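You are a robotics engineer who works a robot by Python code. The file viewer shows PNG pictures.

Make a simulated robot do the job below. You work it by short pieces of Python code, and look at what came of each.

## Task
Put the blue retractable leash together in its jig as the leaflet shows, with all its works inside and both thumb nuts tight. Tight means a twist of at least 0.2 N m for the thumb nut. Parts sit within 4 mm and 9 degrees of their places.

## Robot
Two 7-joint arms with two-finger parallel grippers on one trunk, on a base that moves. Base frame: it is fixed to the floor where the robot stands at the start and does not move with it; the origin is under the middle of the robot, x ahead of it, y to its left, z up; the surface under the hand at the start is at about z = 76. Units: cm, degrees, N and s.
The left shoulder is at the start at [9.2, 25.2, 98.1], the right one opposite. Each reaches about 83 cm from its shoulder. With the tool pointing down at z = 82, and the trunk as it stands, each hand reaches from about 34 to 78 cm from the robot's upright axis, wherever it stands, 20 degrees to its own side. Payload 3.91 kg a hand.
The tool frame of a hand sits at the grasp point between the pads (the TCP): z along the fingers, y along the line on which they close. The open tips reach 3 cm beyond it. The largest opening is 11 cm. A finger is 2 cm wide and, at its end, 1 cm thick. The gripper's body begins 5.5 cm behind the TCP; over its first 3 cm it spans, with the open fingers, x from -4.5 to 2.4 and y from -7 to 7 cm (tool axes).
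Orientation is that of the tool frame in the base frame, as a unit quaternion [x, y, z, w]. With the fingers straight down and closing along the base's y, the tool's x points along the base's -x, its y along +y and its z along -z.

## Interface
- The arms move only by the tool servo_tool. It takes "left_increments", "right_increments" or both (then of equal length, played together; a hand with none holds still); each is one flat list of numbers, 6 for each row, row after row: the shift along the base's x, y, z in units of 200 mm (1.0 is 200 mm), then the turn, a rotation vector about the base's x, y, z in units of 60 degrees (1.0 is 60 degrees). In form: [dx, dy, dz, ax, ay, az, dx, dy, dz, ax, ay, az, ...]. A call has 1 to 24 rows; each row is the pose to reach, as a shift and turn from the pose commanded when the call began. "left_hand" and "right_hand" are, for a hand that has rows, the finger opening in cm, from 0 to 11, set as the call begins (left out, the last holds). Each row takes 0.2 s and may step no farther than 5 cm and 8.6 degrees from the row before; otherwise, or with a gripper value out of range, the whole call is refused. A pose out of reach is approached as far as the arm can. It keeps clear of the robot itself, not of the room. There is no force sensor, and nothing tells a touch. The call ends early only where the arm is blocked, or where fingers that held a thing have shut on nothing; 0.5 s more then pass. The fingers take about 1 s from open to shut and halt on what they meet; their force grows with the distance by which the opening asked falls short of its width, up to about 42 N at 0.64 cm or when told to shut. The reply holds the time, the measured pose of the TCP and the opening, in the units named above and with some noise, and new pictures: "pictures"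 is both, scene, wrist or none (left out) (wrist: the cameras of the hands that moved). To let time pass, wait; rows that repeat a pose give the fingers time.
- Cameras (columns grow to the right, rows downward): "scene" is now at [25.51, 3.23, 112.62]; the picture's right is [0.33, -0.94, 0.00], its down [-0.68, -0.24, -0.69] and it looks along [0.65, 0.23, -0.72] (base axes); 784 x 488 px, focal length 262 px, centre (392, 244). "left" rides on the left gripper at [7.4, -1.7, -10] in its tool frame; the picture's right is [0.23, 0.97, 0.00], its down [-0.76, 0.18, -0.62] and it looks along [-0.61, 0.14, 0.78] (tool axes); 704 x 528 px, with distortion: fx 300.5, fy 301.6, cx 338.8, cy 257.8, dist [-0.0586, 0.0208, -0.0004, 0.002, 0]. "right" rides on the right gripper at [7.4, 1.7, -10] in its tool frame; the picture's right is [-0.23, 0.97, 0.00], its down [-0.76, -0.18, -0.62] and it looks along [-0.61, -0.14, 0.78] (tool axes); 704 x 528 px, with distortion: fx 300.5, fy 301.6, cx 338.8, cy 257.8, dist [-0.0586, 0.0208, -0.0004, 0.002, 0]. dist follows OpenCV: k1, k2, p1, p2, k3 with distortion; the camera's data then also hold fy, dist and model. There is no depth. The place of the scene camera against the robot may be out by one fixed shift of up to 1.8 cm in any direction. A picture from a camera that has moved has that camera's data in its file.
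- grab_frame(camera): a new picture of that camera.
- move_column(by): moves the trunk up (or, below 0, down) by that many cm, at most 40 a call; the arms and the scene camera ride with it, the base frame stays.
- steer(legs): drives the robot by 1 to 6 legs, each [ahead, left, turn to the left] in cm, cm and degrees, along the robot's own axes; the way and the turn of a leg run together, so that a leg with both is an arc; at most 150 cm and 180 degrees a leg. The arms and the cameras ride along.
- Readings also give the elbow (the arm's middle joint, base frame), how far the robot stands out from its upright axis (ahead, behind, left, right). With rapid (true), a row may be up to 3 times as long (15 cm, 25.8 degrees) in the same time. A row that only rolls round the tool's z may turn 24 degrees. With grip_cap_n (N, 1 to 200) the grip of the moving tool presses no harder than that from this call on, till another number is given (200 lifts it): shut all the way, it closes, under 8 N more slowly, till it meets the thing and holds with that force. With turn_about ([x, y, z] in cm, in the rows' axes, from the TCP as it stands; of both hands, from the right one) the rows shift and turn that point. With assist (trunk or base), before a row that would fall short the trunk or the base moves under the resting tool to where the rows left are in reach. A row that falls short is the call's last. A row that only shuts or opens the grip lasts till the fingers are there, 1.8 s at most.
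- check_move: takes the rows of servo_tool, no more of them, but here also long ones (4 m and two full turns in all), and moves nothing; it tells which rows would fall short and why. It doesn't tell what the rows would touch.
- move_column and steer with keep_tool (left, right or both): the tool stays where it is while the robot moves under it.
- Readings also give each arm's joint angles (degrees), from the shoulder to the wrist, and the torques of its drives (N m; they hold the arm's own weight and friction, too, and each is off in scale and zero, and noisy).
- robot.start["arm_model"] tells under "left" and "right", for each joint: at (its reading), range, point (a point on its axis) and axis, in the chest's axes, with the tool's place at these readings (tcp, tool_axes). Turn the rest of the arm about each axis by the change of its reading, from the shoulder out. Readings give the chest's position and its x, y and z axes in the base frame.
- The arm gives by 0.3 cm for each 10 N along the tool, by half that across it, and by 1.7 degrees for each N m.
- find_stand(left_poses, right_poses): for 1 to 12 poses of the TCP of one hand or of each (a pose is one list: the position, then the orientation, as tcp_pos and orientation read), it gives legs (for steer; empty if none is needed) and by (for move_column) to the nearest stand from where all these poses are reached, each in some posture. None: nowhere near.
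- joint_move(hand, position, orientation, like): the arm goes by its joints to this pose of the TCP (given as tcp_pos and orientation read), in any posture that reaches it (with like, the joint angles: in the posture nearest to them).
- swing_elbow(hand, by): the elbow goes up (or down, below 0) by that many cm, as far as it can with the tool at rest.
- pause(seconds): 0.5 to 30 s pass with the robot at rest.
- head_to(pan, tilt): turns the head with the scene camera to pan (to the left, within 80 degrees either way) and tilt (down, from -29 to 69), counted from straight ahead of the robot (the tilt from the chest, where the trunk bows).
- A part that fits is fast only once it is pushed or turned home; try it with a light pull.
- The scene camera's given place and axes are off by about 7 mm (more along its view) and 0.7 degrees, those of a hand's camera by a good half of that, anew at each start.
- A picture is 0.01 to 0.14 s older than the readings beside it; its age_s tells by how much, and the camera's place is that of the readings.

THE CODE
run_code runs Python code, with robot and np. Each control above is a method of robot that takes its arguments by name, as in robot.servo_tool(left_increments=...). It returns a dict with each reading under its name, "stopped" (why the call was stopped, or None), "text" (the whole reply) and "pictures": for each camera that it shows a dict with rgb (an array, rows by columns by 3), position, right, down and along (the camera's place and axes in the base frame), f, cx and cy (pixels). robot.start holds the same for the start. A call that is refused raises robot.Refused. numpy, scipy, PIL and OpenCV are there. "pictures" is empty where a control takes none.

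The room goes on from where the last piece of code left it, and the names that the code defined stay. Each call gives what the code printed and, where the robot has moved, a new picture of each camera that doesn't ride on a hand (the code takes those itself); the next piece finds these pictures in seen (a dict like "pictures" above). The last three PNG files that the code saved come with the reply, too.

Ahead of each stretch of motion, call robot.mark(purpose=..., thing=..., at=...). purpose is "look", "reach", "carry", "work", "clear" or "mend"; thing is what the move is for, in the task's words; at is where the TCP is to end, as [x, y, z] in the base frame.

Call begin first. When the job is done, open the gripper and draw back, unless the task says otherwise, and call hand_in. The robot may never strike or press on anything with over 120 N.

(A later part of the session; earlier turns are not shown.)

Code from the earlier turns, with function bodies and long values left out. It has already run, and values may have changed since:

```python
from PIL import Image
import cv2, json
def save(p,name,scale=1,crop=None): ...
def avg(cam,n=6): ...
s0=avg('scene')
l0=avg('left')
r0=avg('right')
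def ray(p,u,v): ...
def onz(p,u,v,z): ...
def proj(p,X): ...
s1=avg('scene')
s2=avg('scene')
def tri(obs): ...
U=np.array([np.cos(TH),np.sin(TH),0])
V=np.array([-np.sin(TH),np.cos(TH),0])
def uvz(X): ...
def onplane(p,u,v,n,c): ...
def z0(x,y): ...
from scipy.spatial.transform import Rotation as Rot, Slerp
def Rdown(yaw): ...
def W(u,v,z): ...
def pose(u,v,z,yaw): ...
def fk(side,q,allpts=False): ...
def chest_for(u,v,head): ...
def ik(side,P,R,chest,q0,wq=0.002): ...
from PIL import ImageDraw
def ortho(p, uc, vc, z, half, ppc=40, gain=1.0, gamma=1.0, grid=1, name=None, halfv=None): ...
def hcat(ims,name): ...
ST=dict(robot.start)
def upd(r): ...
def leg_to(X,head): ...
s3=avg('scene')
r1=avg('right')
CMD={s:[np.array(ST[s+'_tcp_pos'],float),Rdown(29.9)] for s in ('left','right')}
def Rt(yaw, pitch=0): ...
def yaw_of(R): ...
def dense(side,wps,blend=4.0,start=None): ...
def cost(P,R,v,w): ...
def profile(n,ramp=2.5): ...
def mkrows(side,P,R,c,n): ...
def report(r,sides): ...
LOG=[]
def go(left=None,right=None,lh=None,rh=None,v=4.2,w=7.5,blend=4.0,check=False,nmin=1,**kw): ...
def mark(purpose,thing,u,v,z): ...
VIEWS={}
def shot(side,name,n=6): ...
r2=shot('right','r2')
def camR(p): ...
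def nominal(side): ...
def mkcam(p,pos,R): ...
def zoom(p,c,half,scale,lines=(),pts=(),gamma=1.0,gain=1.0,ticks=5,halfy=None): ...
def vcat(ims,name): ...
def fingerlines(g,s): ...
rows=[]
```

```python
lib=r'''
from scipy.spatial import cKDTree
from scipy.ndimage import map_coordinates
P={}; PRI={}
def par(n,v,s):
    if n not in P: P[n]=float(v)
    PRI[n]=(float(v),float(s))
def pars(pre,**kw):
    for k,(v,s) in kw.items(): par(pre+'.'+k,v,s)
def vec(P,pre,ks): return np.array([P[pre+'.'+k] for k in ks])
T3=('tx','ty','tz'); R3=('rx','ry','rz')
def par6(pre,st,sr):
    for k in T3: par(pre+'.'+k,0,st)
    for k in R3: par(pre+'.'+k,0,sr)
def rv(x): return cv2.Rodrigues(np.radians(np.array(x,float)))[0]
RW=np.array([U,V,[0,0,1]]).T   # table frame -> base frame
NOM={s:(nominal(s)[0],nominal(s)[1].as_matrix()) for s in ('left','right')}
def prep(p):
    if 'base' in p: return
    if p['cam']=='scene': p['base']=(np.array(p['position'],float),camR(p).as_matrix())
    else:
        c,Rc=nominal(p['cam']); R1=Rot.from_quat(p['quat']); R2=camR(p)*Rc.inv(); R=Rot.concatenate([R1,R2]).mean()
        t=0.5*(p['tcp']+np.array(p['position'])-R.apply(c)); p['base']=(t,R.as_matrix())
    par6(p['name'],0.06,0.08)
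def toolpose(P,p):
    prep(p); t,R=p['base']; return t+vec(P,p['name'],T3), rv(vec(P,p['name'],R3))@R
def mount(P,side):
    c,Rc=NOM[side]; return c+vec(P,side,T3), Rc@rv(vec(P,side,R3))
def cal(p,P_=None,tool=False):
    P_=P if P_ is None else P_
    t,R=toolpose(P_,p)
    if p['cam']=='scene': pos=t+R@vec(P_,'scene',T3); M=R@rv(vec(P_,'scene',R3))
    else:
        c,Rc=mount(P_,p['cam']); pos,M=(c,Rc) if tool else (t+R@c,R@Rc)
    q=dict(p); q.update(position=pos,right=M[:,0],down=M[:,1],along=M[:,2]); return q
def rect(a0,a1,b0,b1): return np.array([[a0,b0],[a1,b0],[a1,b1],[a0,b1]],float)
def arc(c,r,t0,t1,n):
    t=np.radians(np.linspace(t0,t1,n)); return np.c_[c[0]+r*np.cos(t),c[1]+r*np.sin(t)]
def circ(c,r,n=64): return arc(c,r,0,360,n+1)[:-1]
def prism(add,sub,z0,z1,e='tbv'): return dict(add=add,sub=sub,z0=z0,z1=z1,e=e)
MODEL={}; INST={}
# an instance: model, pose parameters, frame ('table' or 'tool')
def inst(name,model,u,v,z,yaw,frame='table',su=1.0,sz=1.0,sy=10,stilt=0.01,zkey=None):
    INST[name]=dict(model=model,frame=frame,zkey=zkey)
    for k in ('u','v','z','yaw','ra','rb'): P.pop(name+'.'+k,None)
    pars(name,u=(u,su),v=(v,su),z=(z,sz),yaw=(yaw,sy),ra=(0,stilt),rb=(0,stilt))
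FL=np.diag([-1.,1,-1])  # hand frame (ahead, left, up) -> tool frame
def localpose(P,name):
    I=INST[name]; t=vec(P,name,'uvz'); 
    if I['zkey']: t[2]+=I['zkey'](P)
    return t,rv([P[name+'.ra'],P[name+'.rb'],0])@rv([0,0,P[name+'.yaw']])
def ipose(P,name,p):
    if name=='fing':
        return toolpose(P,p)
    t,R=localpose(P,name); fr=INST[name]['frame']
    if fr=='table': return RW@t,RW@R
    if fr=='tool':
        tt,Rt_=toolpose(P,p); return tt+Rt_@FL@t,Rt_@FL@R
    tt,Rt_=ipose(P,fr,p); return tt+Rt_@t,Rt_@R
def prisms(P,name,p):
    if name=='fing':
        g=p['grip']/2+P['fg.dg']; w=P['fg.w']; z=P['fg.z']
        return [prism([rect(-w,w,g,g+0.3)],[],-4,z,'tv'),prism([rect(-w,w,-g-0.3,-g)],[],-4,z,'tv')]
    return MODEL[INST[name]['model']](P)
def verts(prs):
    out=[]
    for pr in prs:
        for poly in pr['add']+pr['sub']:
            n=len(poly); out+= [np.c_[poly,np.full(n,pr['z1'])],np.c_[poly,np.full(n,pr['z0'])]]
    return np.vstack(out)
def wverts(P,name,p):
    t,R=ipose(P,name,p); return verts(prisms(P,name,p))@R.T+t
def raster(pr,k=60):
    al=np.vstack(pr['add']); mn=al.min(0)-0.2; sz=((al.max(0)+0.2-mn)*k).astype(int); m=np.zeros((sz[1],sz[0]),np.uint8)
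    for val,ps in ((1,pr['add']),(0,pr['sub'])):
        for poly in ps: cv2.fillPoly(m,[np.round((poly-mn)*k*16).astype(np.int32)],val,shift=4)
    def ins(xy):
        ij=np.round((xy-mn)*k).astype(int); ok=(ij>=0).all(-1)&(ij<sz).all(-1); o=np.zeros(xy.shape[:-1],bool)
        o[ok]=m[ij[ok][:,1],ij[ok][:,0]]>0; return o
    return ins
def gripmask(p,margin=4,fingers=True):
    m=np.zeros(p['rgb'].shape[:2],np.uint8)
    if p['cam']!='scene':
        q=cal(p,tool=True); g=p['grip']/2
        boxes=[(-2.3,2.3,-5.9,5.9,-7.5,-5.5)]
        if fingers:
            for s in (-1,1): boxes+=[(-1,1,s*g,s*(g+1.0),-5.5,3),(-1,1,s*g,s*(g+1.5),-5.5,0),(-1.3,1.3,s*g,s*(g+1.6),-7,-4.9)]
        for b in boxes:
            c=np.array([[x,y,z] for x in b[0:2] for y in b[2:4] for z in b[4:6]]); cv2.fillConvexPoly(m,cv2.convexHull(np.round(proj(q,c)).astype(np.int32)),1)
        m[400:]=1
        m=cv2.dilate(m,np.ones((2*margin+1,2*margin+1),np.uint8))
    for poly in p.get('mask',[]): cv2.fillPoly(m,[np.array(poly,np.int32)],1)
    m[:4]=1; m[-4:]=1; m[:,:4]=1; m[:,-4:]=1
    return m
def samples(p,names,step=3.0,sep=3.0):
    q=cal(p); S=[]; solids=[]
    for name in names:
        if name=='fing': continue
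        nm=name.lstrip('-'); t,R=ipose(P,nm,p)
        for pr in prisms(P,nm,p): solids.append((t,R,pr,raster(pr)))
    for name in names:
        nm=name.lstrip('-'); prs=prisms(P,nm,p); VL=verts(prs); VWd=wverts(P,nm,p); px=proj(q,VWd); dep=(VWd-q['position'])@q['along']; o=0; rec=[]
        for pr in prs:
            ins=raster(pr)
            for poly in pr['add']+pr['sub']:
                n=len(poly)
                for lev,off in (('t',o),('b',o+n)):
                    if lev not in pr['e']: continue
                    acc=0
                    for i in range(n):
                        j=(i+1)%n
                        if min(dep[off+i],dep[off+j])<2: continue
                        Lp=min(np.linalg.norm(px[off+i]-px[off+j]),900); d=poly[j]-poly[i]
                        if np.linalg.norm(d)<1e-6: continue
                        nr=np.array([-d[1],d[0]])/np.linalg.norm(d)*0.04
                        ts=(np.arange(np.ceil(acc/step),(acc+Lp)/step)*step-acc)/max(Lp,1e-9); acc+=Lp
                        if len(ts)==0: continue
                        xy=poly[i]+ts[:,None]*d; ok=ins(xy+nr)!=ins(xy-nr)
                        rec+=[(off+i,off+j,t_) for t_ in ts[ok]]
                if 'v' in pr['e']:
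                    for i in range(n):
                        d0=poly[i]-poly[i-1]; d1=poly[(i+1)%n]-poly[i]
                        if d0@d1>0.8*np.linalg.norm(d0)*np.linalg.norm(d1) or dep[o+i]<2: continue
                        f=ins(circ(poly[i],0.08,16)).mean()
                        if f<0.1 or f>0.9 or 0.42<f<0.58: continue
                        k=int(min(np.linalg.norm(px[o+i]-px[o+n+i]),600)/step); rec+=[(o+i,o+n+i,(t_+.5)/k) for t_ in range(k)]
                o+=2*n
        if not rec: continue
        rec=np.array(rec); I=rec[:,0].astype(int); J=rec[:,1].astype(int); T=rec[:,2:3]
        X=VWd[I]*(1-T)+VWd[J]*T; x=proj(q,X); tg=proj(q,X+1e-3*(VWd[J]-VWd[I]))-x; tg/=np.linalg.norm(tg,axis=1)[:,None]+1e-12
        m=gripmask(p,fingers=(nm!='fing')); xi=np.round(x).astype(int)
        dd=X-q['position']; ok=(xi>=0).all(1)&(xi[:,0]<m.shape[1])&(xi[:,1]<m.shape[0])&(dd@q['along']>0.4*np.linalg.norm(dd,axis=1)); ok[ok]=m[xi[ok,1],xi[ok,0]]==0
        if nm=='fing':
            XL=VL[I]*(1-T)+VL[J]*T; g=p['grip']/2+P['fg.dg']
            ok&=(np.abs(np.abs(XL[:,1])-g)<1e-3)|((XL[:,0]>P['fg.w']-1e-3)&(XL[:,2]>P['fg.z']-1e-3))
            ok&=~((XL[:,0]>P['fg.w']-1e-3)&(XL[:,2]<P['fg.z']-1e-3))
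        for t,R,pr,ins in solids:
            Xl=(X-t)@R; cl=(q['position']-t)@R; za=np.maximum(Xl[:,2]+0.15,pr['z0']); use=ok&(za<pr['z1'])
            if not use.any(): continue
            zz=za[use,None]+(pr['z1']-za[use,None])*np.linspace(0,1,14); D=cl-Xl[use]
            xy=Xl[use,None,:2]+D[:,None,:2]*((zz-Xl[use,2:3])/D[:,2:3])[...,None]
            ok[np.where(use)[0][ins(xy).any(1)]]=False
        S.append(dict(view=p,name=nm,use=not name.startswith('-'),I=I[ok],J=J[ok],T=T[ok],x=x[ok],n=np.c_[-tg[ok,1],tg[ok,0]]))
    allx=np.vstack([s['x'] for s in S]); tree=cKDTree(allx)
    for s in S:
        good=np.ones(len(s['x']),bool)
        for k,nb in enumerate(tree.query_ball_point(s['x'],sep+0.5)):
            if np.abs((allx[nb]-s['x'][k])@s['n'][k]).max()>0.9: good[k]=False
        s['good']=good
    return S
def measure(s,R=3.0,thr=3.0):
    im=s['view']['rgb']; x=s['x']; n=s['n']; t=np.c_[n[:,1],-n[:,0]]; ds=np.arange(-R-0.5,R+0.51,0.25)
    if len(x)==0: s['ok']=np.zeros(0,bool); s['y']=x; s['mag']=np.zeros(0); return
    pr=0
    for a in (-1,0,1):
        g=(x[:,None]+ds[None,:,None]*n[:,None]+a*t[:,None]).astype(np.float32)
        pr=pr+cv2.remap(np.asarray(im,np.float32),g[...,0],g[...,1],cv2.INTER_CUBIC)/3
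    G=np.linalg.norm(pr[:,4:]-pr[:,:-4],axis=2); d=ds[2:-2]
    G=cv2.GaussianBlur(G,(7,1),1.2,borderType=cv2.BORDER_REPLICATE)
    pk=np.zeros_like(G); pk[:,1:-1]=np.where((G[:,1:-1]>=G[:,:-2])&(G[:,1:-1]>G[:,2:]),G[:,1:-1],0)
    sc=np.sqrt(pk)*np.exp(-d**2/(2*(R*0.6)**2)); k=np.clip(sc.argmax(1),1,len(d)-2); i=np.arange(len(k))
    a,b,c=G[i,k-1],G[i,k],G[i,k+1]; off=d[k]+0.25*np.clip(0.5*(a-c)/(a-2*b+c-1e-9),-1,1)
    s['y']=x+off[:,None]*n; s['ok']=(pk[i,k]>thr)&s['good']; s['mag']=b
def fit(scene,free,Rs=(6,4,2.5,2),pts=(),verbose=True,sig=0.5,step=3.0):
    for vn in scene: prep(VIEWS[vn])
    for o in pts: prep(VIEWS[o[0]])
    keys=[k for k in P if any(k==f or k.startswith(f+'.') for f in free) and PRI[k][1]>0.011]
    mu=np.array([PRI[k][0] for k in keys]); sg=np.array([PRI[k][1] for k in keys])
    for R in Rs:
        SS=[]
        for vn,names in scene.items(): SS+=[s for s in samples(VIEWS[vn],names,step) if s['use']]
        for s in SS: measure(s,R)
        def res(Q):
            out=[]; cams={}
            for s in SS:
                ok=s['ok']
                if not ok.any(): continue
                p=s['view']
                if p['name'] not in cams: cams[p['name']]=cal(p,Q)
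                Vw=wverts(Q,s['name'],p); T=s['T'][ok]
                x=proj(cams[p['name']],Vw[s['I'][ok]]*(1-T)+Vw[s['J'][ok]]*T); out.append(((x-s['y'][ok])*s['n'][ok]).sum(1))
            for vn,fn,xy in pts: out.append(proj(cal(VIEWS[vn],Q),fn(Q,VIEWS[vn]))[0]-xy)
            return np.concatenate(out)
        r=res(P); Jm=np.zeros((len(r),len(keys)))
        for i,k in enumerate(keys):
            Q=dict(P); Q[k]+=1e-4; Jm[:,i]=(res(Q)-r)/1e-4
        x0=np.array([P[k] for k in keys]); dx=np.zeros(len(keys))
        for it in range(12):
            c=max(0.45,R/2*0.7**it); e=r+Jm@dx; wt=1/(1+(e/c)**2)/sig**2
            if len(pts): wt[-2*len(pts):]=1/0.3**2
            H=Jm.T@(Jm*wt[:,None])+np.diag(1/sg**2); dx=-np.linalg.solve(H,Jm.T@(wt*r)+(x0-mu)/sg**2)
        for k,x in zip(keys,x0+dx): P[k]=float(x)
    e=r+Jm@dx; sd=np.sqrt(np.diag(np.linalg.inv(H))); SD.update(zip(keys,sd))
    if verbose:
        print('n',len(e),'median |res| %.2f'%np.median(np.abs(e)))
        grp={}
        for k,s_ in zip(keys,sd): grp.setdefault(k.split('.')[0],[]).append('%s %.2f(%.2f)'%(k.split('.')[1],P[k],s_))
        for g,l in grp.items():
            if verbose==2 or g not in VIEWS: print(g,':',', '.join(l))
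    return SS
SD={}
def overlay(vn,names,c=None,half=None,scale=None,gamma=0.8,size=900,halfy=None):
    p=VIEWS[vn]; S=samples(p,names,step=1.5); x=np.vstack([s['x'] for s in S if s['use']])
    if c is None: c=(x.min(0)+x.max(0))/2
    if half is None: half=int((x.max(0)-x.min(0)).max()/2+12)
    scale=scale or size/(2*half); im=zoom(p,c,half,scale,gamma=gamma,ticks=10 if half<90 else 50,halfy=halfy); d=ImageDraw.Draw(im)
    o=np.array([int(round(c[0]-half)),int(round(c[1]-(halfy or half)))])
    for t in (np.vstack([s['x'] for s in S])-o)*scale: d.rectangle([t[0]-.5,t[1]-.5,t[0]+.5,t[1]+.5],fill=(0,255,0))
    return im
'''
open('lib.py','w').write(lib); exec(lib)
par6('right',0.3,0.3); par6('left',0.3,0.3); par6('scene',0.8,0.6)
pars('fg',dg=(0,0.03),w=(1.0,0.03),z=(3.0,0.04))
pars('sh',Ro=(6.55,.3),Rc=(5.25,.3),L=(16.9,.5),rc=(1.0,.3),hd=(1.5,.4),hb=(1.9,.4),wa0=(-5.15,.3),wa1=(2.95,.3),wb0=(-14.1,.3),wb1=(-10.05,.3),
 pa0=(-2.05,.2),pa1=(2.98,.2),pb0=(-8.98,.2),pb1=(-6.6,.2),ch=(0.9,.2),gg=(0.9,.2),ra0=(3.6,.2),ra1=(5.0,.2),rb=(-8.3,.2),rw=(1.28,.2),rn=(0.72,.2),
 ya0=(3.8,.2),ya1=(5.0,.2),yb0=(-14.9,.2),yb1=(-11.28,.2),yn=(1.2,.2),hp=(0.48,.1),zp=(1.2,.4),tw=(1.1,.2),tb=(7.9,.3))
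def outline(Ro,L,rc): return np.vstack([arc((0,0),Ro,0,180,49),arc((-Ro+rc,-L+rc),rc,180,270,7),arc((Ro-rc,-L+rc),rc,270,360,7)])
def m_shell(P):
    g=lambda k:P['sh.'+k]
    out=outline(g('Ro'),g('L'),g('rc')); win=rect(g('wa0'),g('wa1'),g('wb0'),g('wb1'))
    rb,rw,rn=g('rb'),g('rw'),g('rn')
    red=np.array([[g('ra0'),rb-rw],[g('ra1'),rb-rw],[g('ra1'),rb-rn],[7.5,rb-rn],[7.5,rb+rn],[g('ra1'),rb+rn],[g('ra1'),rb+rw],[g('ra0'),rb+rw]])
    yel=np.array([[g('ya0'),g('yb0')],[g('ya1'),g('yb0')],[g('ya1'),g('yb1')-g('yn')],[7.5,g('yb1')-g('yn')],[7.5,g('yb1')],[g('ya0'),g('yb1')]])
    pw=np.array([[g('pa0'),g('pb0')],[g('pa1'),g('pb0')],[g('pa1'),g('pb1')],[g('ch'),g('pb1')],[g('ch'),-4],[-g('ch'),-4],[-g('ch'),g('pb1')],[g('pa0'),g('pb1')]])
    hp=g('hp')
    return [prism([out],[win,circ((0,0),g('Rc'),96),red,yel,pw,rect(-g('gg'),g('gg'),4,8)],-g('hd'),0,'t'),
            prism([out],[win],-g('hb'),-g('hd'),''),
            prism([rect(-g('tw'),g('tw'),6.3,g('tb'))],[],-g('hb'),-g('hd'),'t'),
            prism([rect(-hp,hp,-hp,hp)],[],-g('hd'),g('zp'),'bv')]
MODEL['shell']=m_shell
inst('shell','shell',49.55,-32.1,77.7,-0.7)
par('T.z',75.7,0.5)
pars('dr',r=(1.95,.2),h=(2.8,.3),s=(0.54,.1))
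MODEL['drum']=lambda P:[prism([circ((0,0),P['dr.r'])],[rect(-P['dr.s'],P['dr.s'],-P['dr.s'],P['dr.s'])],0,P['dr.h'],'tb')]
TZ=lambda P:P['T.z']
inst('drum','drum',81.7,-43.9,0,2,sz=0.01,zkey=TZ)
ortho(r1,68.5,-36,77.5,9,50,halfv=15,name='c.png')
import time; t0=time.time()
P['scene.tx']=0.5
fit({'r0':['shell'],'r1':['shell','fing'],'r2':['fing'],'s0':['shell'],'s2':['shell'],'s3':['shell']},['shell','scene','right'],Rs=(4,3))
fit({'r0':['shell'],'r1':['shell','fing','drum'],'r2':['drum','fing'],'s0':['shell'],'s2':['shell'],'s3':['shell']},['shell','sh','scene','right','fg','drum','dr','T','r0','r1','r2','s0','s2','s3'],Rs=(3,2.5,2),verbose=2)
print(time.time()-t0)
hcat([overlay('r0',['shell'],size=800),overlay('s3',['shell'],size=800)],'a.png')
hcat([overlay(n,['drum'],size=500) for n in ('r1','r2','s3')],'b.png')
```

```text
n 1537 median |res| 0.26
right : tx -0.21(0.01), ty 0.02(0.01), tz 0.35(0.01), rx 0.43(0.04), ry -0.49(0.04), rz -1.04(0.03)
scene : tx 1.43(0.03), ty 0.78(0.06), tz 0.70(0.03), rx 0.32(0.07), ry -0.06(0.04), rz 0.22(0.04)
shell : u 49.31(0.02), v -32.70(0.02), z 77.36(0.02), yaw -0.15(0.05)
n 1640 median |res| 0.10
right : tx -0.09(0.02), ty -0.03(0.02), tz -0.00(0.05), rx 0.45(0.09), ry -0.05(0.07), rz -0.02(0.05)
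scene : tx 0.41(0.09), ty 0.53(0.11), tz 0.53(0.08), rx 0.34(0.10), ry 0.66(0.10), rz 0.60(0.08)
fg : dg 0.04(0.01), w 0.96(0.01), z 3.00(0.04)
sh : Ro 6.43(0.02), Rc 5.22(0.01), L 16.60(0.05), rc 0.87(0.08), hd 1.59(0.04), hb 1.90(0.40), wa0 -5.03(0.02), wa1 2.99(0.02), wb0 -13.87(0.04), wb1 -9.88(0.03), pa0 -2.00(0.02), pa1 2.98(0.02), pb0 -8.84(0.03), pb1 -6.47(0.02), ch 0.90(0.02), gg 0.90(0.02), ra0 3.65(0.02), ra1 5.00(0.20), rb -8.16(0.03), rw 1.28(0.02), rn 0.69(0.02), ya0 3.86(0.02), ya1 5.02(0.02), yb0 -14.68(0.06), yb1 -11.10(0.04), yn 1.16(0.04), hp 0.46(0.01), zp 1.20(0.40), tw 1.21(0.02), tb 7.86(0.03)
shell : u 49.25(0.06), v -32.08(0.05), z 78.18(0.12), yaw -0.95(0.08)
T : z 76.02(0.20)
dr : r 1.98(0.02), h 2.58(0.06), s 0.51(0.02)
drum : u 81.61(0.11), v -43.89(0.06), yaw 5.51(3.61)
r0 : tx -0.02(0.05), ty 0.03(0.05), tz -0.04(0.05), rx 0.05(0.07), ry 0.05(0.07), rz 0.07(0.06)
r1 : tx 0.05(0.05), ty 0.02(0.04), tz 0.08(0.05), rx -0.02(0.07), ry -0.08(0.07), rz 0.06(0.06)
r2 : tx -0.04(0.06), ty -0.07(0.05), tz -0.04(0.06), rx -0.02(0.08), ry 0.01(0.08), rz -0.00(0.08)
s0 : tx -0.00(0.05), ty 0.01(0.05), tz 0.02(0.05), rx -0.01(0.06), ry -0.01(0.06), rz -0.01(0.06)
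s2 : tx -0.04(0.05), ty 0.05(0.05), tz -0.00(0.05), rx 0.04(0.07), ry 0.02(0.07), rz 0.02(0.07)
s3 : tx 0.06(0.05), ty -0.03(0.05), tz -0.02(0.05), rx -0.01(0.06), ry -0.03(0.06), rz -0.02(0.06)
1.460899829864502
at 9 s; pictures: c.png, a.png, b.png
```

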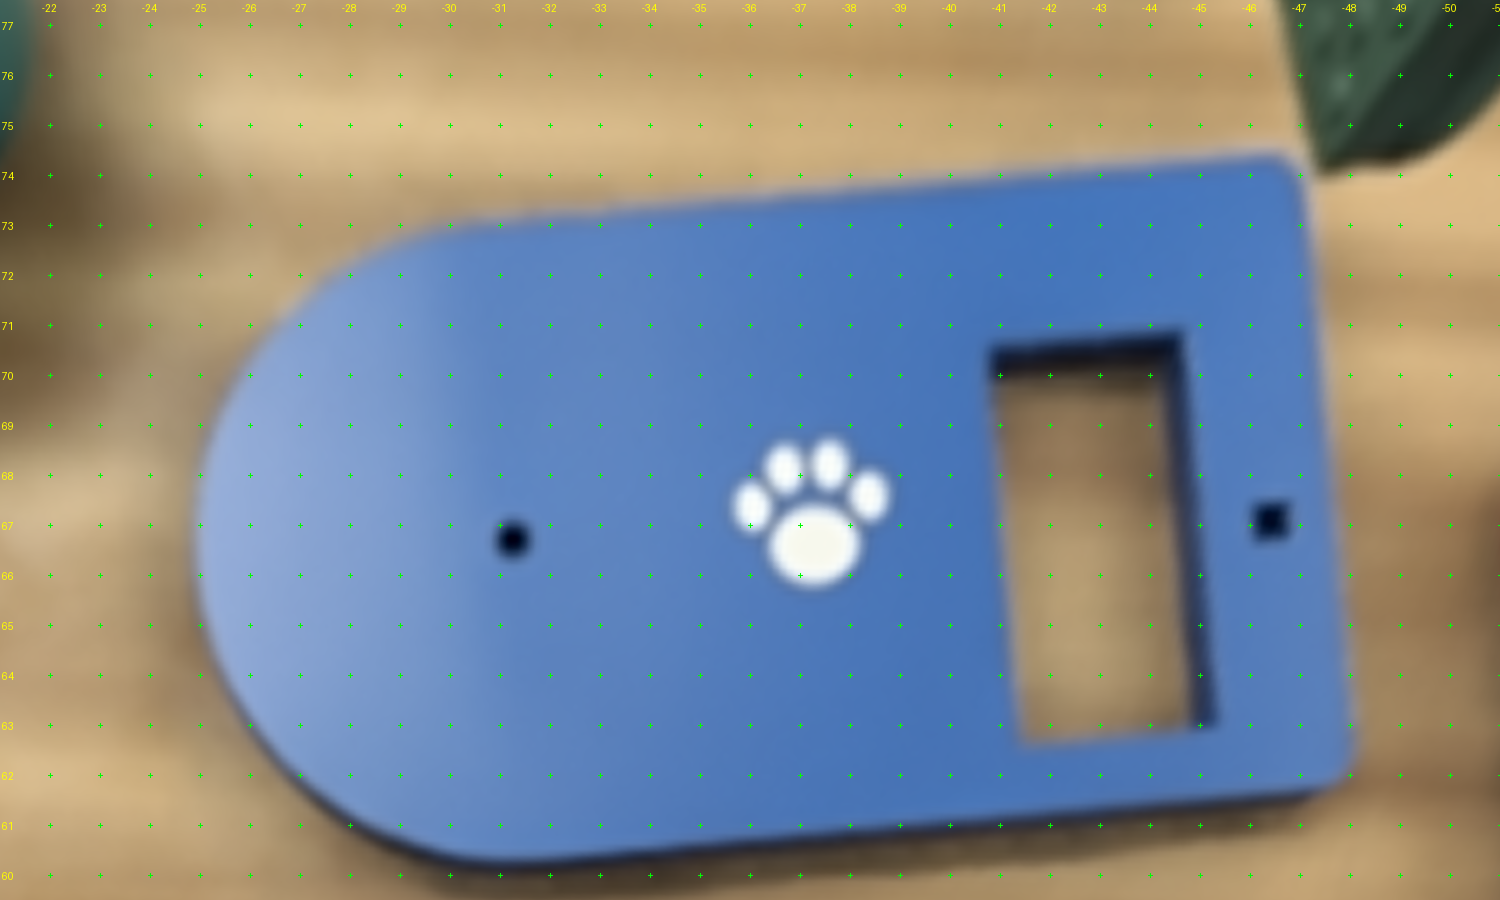

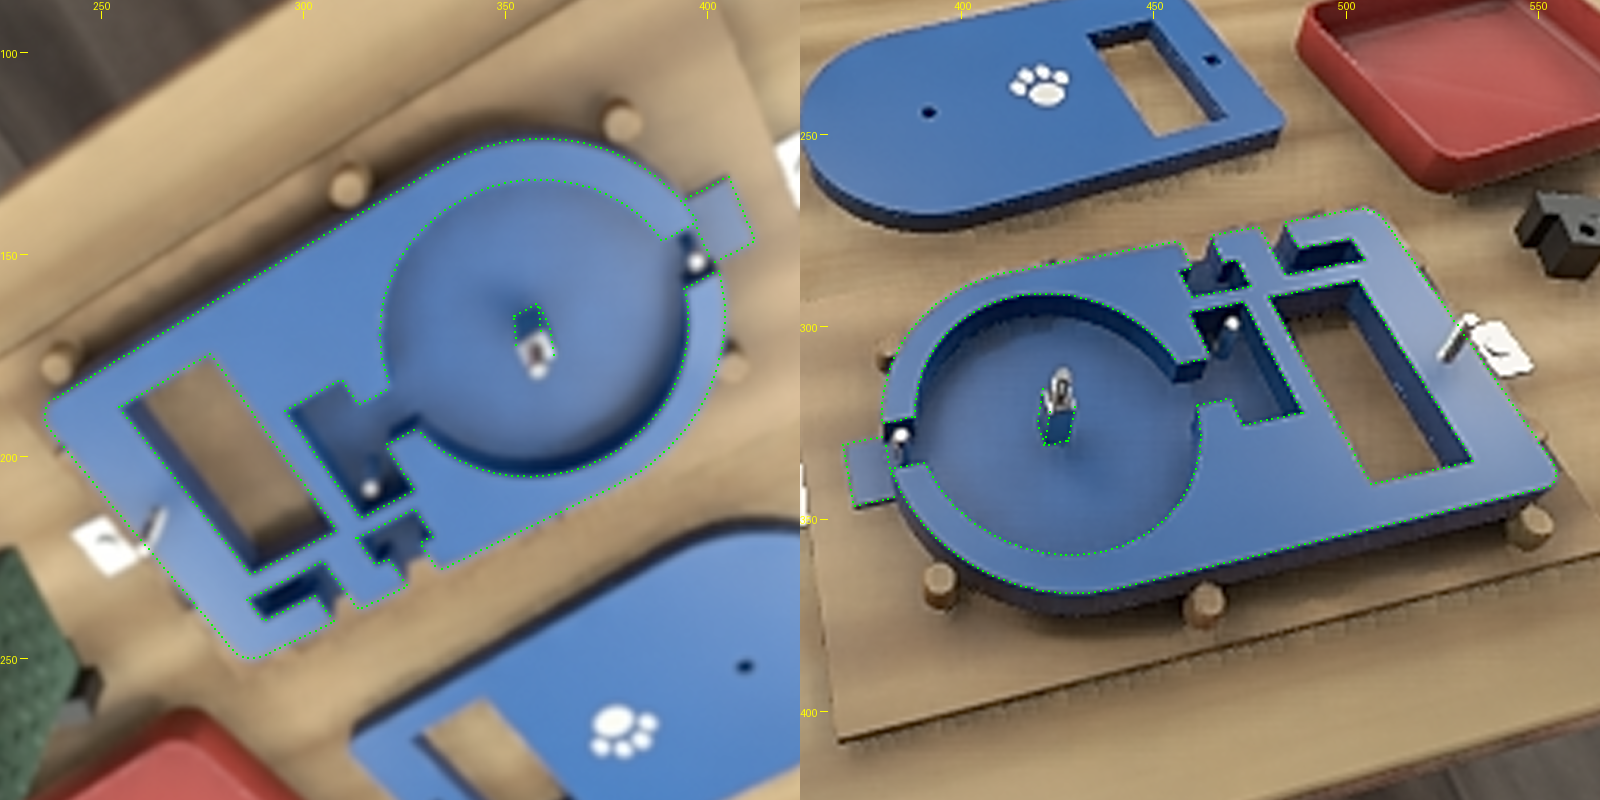

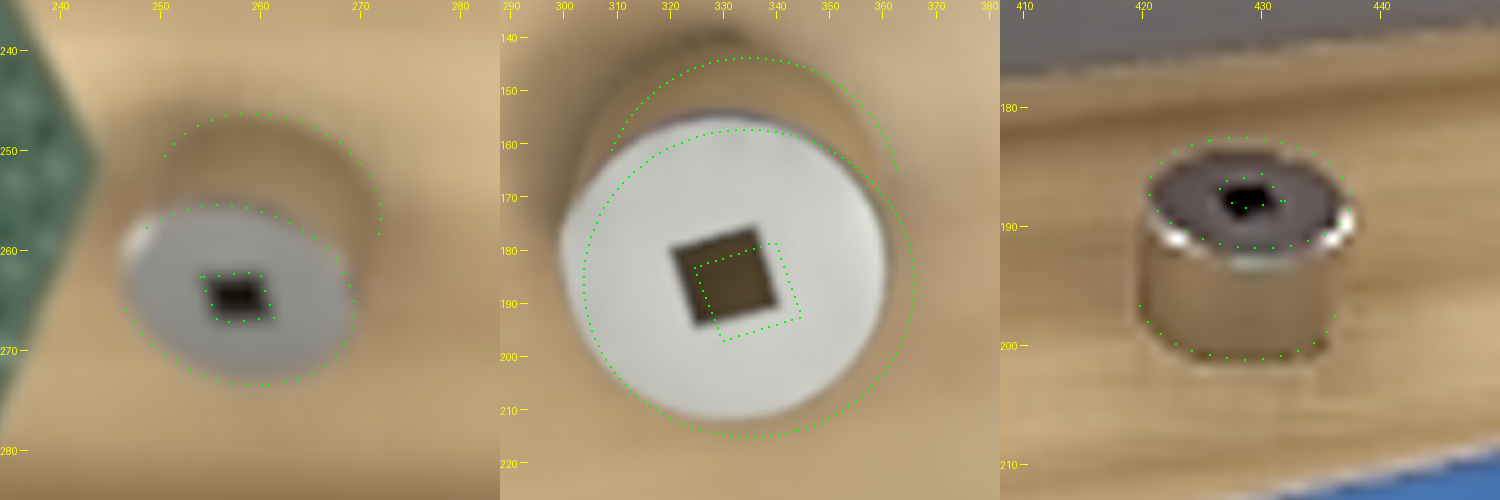

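```python
def lp(name,loc):
    def f(Q,p):
        t,R=ipose(Q,name,p); return t+R@np.array(loc(Q) if callable(loc) else loc,float)
    return f
def at(vn,x,y,z): return uvz(onz(cal(VIEWS[vn]),x,y,z))
def cortho(vn,*a,**k): return ortho(cal(VIEWS[vn]),*a,**k)
pars('ld',h=(1.5,.3),hr=(0.33,.1),ha=(-1.0,.3),hb=(-15.2,.3),hs=(0.35,.1))
def m_lid(P):
    g=lambda k:P['sh.'+k]; l=lambda k:P['ld.'+k]
    return [prism([outline(g('Ro'),g('L'),g('rc'))],[rect(g('wa0'),g('wa1'),g('wb0'),g('wb1')),circ((0,0),l('hr'),24),rect(l('ha')-l('hs'),l('ha')+l('hs'),l('hb')-l('hs'),l('hb')+l('hs'))],0,l('h'),'tb')]
MODEL['lid']=m_lid
c=at('r1',494/1.5,265/1.5,77.5); print(c)
inst('lid','lid',c[0],c[1],0,5,sz=0.01,zkey=TZ)
c=at('r2',330.2,184.5,78.6); print(c); inst('drum','drum',c[0],c[1],0,2,sz=0.01,zkey=TZ)
fit({'r2':['drum']},['drum'],Rs=(3,2))
fit({'r1':['lid']},['lid'],Rs=(4,3,2))
SC={'r0':['shell','lid'],'r1':['shell','fing','drum','lid'],'r2':['drum','fing','lid'],'s0':['shell'],'s2':['shell','lid'],'s3':['shell','lid']}
dp=lp('drum',lambda Q:[0,0,Q['dr.h']])
FREE=['shell','sh','scene','right','fg','drum','dr','T','lid','ld']
fit(SC,FREE+list(SC),Rs=(3,2.5,2,2),verbose=2,pts=[('r1',dp,(257.6,264.7)),('r2',dp,(330.2,184.5))])
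hcat([overlay('r0',['lid'],size=530),overlay('r1',['lid'],size=530),overlay('r2',['lid'],size=530)],'a.png')
hcat([overlay(n,['drum'],size=500) for n in ('r1','r2','s3')],'b.png')
hcat([cortho(n,79.5,-60,78.6,6,60) for n in ('r1','r2')],'c.png')
```

```text
[ 66.55 -31.29  77.5 ]
[ 81.32 -44.11  78.6 ]
n 105 median |res| 0.64
drum : u 81.40(0.01), v -44.14(0.01), yaw 6.10(2.71)
n 149 median |res| 0.26
lid : u 66.37(0.02), v -31.21(0.01), yaw 5.52(0.13)
n 2435 median |res| 0.10
right : tx -0.11(0.02), ty 0.00(0.02), tz -0.02(0.05), rx 0.55(0.07), ry -0.19(0.07), rz 0.01(0.04)
scene : tx 0.40(0.07), ty 0.57(0.08), tz 0.54(0.08), rx 0.30(0.08), ry 0.81(0.08), rz 0.64(0.08)
fg : dg 0.04(0.01), w 0.96(0.01), z 3.00(0.04)
sh : Ro 6.43(0.01), Rc 5.22(0.01), L 16.62(0.03), rc 0.74(0.05), hd 1.59(0.04), hb 1.90(0.40), wa0 -5.03(0.02), wa1 3.00(0.01), wb0 -13.89(0.02), wb1 -9.89(0.02), pa0 -2.00(0.02), pa1 2.98(0.02), pb0 -8.84(0.02), pb1 -6.47(0.02), ch 0.90(0.02), gg 0.90(0.02), ra0 3.65(0.02), ra1 5.00(0.20), rb -8.16(0.02), rw 1.28(0.02), rn 0.69(0.02), ya0 3.86(0.02), ya1 5.02(0.02), yb0 -14.68(0.05), yb1 -11.11(0.03), yn 1.16(0.04), hp 0.47(0.01), zp 1.20(0.40), tw 1.21(0.02), tb 7.86(0.02)
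shell : u 49.15(0.04), v -32.16(0.04), z 78.12(0.08), yaw -1.06(0.07)
T : z 75.56(0.09)
dr : r 1.95(0.01), h 2.76(0.03), s 0.54(0.01)
r0 : tx -0.07(0.04), ty -0.00(0.04), tz -0.05(0.04), rx 0.00(0.06), ry 0.02(0.06), rz 0.04(0.05)
r1 : tx 0.06(0.04), ty -0.03(0.04), tz 0.01(0.04), rx -0.05(0.06), ry -0.00(0.06), rz 0.06(0.05)
r2 : tx -0.00(0.05), ty 0.01(0.05), tz 0.04(0.05), rx -0.01(0.08), ry -0.00(0.08), rz -0.04(0.06)
s0 : tx 0.00(0.05), ty 0.02(0.05), tz 0.00(0.05), rx 0.02(0.06), ry -0.00(0.06), rz -0.01(0.06)
s2 : tx -0.04(0.05), ty 0.04(0.05), tz 0.01(0.05), rx 0.02(0.06), ry 0.00(0.06), rz 0.03(0.06)
s3 : tx 0.05(0.04), ty -0.03(0.05), tz -0.02(0.05), rx -0.03(0.06), ry -0.01(0.06), rz -0.03(0.06)
ld : h 1.38(0.02), hr 0.33(0.10), ha -1.00(0.30), hb -15.31(0.12), hs 0.36(0.10)
lid : u 66.59(0.05), v -31.48(0.04), yaw 5.13(0.08)
drum : u 81.56(0.07), v -44.11(0.05), yaw 2.66(1.77)
at 9 s; pictures: a.png, b.png, c.png
```

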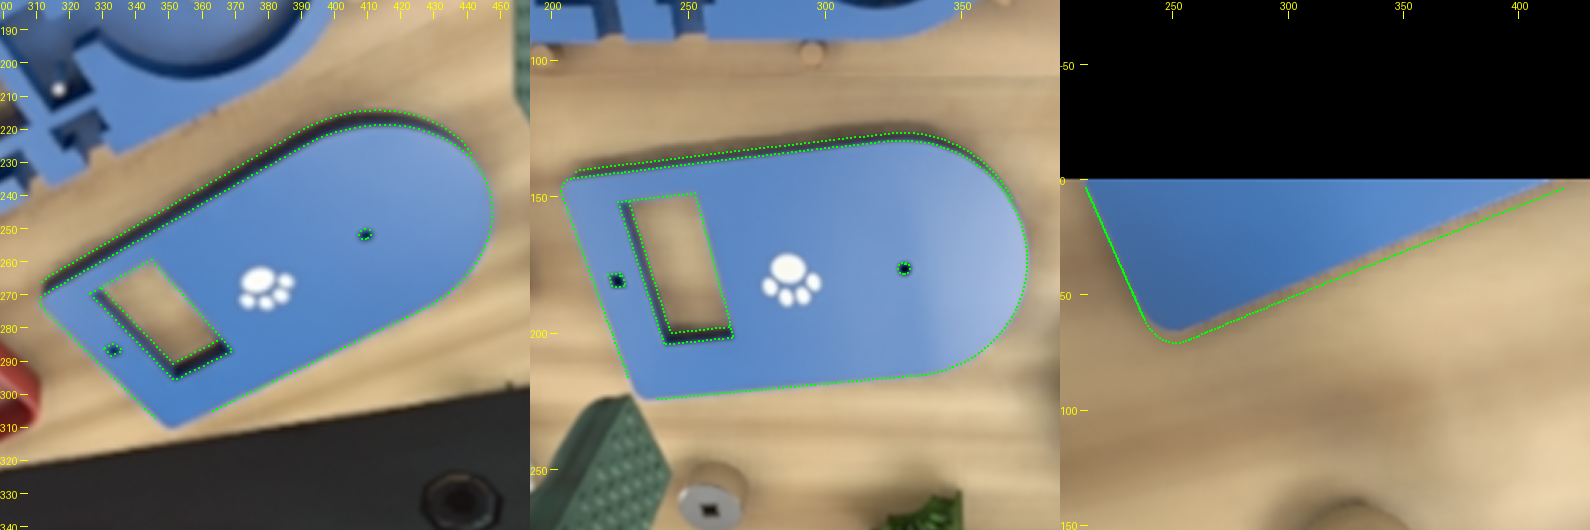

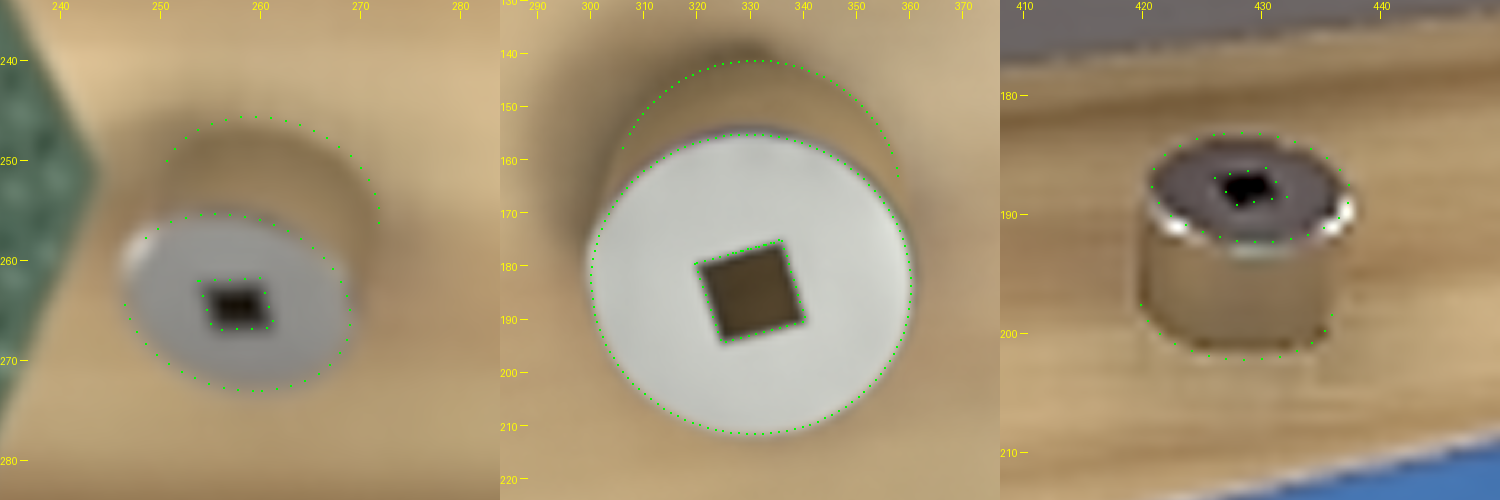

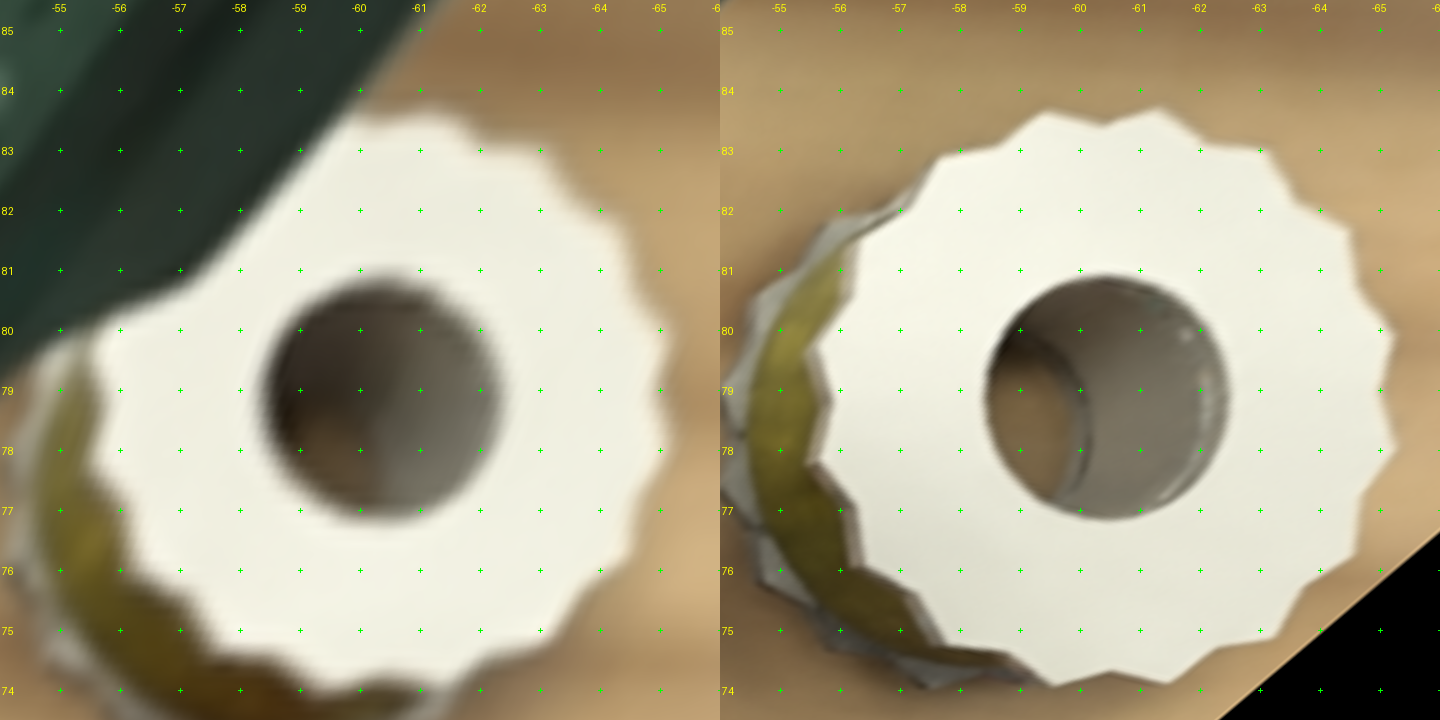

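```python
pars('sp',Rt=(4.9,.2),Rv=(4.6,.2),rh=(2.05,.1),h=(2.8,.3),fl=(0.25,.1),Rm=(4.4,.3))
def star(Rt_,Rv):
    t=np.radians(np.arange(32)*11.25); r=np.where(np.arange(32)%2,Rt_,Rv); return np.c_[r*np.cos(t),r*np.sin(t)]
def m_spool(P):
    g=lambda k:P['sp.'+k]; st=star(g('Rt'),g('Rv')); h=circ((0,0),g('rh'))
    return [prism([st],[h],g('h')-g('fl'),g('h'),'t'),prism([circ((0,0),g('Rm'))],[h],g('fl'),g('h')-g('fl'),''),prism([st],[h],0,g('fl'),'')]
MODEL['spool']=m_spool
inst('spool','spool',78.95,-60.6,0,1.0,sz=0.01,zkey=TZ)
fit({'r2':['spool']},['spool','sp'],Rs=(4,3,2))
for n in ('r0',): par6(n,0.3,0.15)
SC['r1'].append('spool'); SC['r2'].append('spool'); FREE+=['spool','sp']
fit(SC,FREE+list(SC),Rs=(7,6,5,3,2.5,2,2),verbose=2,pts=[('r1',dp,(257.6,264.7)),('r2',dp,(330.2,184.5))])
hcat([overlay('r1',['spool'],size=530),overlay('r2',['spool'],size=530),overlay('r2',['lid'],size=530)],'a.png')
hcat([overlay('r1',['lid'],size=800),overlay('r1',['shell'],size=800)],'b.png')
```

```text
n 187 median |res| 0.07
sp : Rt 4.95(0.07), Rv 4.60(0.06), rh 2.06(0.03), h 2.84(0.24), fl 0.25(0.10), Rm 4.40(0.30)
spool : u 78.93(0.07), v -60.66(0.26), yaw 1.07(0.12)
n 2690 median |res| 0.10
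right : tx -0.11(0.02), ty 0.01(0.02), tz -0.01(0.05), rx 0.51(0.07), ry -0.20(0.07), rz 0.03(0.05)
scene : tx 0.43(0.08), ty 0.51(0.09), tz 0.51(0.09), rx 0.32(0.08), ry 0.82(0.08), rz 0.69(0.08)
fg : dg 0.04(0.01), w 0.96(0.01), z 3.00(0.04)
sh : Ro 6.41(0.01), Rc 5.20(0.01), L 16.54(0.03), rc 0.88(0.03), hd 1.57(0.04), hb 1.90(0.40), wa0 -5.00(0.02), wa1 2.99(0.01), wb0 -13.83(0.03), wb1 -9.84(0.02), pa0 -1.99(0.02), pa1 2.97(0.02), pb0 -8.80(0.02), pb1 -6.44(0.02), ch 0.89(0.02), gg 0.89(0.02), ra0 3.63(0.02), ra1 5.00(0.20), rb -8.12(0.02), rw 1.27(0.02), rn 0.69(0.02), ya0 3.84(0.02), ya1 5.01(0.02), yb0 -14.61(0.04), yb1 -11.06(0.03), yn 1.16(0.03), hp 0.46(0.01), zp 1.20(0.40), tw 1.20(0.02), tb 7.83(0.02)
shell : u 49.07(0.05), v -32.12(0.05), z 78.34(0.08), yaw -1.11(0.08)
T : z 75.80(0.09)
dr : r 1.92(0.01), h 2.68(0.03), s 0.53(0.01)
r0 : tx -0.12(0.07), ty -0.00(0.07), tz -0.05(0.06), rx 0.03(0.09), ry -0.03(0.08), rz 0.04(0.07)
r1 : tx -0.04(0.05), ty -0.04(0.05), tz 0.06(0.05), rx -0.05(0.06), ry -0.01(0.06), rz 0.05(0.06)
r2 : tx 0.02(0.05), ty 0.02(0.05), tz -0.06(0.05), rx -0.01(0.06), ry 0.03(0.07), rz -0.03(0.06)
s0 : tx 0.02(0.05), ty -0.01(0.05), tz 0.01(0.05), rx -0.00(0.06), ry -0.01(0.06), rz -0.02(0.06)
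s2 : tx -0.02(0.05), ty 0.04(0.05), tz 0.01(0.05), rx 0.03(0.06), ry -0.00(0.06), rz 0.03(0.06)
s3 : tx 0.02(0.04), ty -0.02(0.05), tz -0.02(0.05), rx -0.02(0.06), ry -0.01(0.06), rz -0.03(0.06)
ld : h 1.38(0.02), hr 0.33(0.10), ha -1.00(0.30), hb -15.27(0.12), hs 0.34(0.10)
lid : u 66.43(0.05), v -31.46(0.05), yaw 5.04(0.08)
drum : u 81.47(0.07), v -44.06(0.05), yaw 2.72(1.86)
sp : Rt 4.94(0.02), Rv 4.59(0.02), rh 2.05(0.01), h 2.54(0.07), fl 0.25(0.10), Rm 4.40(0.30)
spool : u 78.94(0.07), v -60.60(0.09), yaw 1.04(0.15)
at 9 s; pictures: a.png, b.png
```

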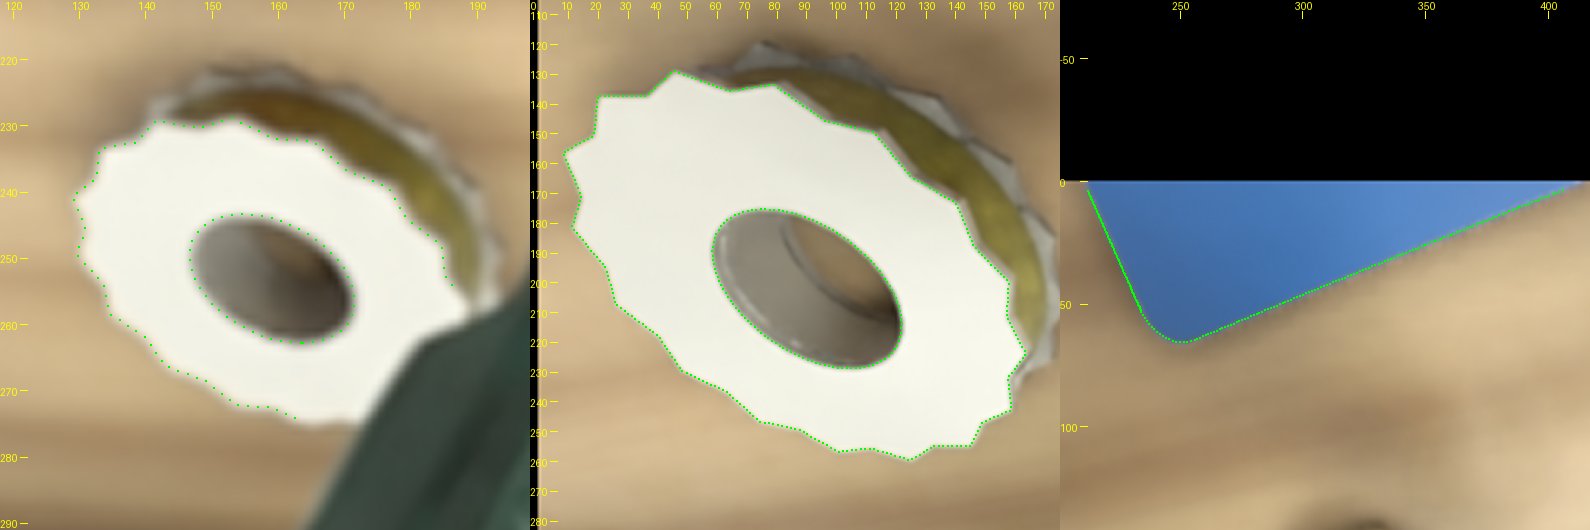

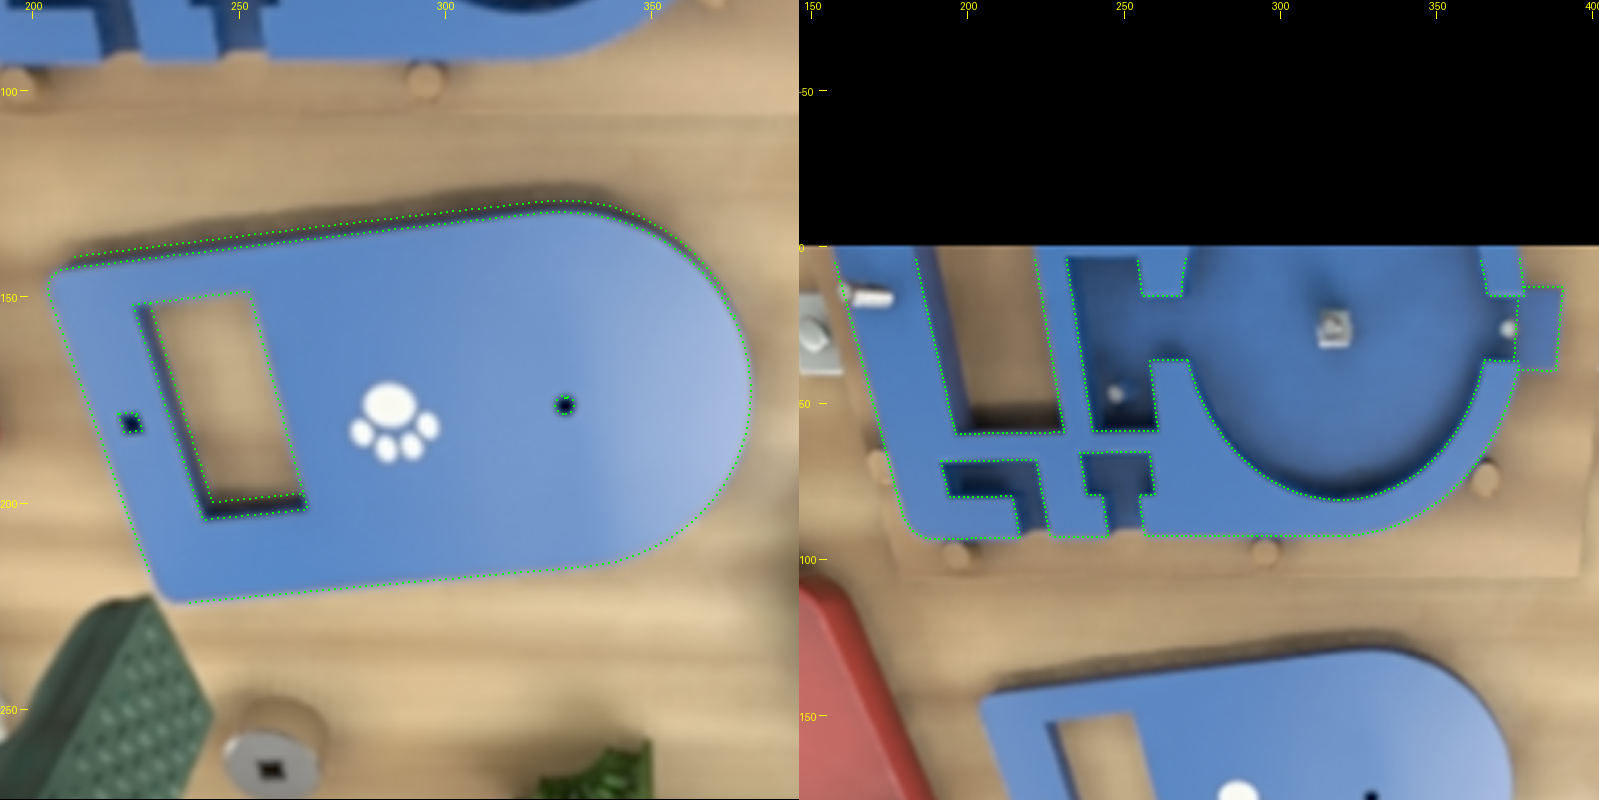

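```python
def actual(vn):
    p=VIEWS[vn]; t,R=toolpose(P,p); return t,Rot.from_matrix(R)
def bias(vn):
    p=VIEWS[vn]; t,R=actual(vn); return uvz(t-p['cmd'][0]), uvz(np.degrees((R*p['cmd'][1].inv()).as_rotvec()))
print(bias('r2'))
def grip(side,wd,rows=1,**kw):
    r=upd(robot.servo_tool(**{side+'_increments':[0.0]*6*rows,side+'_hand':wd},**kw)); report(r,[side]); LOG.append((dict(ST),{s:list(CMD[s]) for s in CMD})); return r
b=bias('r2')[0]
tgt=np.array([81.47,-44.06,79.6])-b
mark('reach','spring drum of the leash',*tgt)
r=go(right=[(tgt[0],tgt[1],83.0,2.5),(*tgt,2.5)],rh=5.4,v=2.5,blend=2)
r3=shot('right','r3')
SC['r3']=['drum','fing','spool']
fit({'r3':['drum','spool']},['r3'],Rs=(6,4,3))
fit(SC,FREE+list(SC),Rs=(4,3,2.5,2),verbose=2)
print(bias('r3'),uvz(actual('r3')[0]))
overlay('r3',SC['r3'],c=(352,264),half=352,halfy=264,scale=2).save('a.png')
```

```text
(array([ 0.02, -0.02, -0.12]), array([-0.19,  0.07,  0.07]))
right t 10.3 tcp [ 81.65 -44.16  79.66] yaw 2.6 cmd [ 81.45 -44.04  79.72] err [ 0.2  -0.12 -0.06] rot err [-0.11  0.01  0.14] grip 5.42
   q [128.0, 33.6, -91.9, 49.6, -88.6, 89.8, -154.2] tau [20.78, 1.73, 5.48, 1.22, 0.11, -0.12, -0.14] elbow [ 53.26 -55.9   98.57] chest [20.1, -17.31, 99.38]
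n 251 median |res| 0.14
n 3016 median |res| 0.10
right : tx -0.11(0.02), ty 0.02(0.01), tz -0.00(0.05), rx 0.50(0.06), ry -0.23(0.06), rz 0.05(0.04)
scene : tx 0.40(0.08), ty 0.51(0.09), tz 0.52(0.08), rx 0.32(0.08), ry 0.82(0.08), rz 0.70(0.08)
fg : dg 0.04(0.01), w 0.95(0.01), z 3.00(0.04)
sh : Ro 6.41(0.01), Rc 5.20(0.01), L 16.55(0.03), rc 0.89(0.03), hd 1.58(0.04), hb 1.90(0.40), wa0 -5.01(0.01), wa1 3.00(0.01), wb0 -13.83(0.02), wb1 -9.85(0.02), pa0 -1.99(0.02), pa1 2.98(0.02), pb0 -8.81(0.02), pb1 -6.44(0.02), ch 0.89(0.02), gg 0.89(0.02), ra0 3.64(0.02), ra1 5.00(0.20), rb -8.12(0.02), rw 1.28(0.02), rn 0.69(0.02), ya0 3.85(0.02), ya1 5.01(0.02), yb0 -14.63(0.05), yb1 -11.06(0.03), yn 1.16(0.03), hp 0.46(0.01), zp 1.20(0.40), tw 1.20(0.02), tb 7.83(0.02)
shell : u 49.11(0.04), v -32.11(0.04), z 78.30(0.07), yaw -1.12(0.07)
T : z 75.75(0.08)
dr : r 1.91(0.01), h 2.72(0.02), s 0.54(0.00)
r0 : tx -0.11(0.06), ty 0.02(0.07), tz -0.06(0.06), rx 0.05(0.09), ry -0.02(0.08), rz 0.05(0.06)
r1 : tx -0.03(0.04), ty -0.02(0.04), tz 0.05(0.05), rx -0.05(0.06), ry -0.02(0.06), rz 0.07(0.05)
r2 : tx 0.06(0.04), ty 0.04(0.04), tz -0.05(0.04), rx -0.03(0.06), ry 0.04(0.06), rz -0.05(0.05)
s0 : tx 0.03(0.05), ty -0.00(0.05), tz 0.01(0.05), rx -0.00(0.06), ry -0.01(0.06), rz -0.01(0.06)
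s2 : tx -0.03(0.05), ty 0.05(0.05), tz 0.00(0.05), rx 0.03(0.06), ry 0.00(0.06), rz 0.03(0.06)
s3 : tx 0.02(0.04), ty -0.02(0.05), tz -0.02(0.05), rx -0.02(0.06), ry -0.01(0.06), rz -0.04(0.06)
ld : h 1.39(0.02), hr 0.33(0.10), ha -1.00(0.30), hb -15.27(0.12), hs 0.34(0.10)
lid : u 66.48(0.04), v -31.45(0.04), yaw 5.01(0.08)
drum : u 81.52(0.05), v -44.06(0.04), yaw 2.12(0.88)
sp : Rt 4.93(0.02), Rv 4.58(0.02), rh 2.05(0.01), h 2.62(0.06), fl 0.25(0.10), Rm 4.40(0.30)
spool : u 78.97(0.05), v -60.57(0.08), yaw 1.00(0.11)
r3 : tx -0.05(0.04), ty -0.04(0.04), tz -0.00(0.04), rx 0.03(0.06), ry -0.00(0.06), rz 0.03(0.06)
(array([ 0.15, -0.07, -0.11]), array([-0.11,  0.03,  0.1 ])) [ 81.6 -44.1  79.6]
at 10 s; pictures: scene, a.png
```

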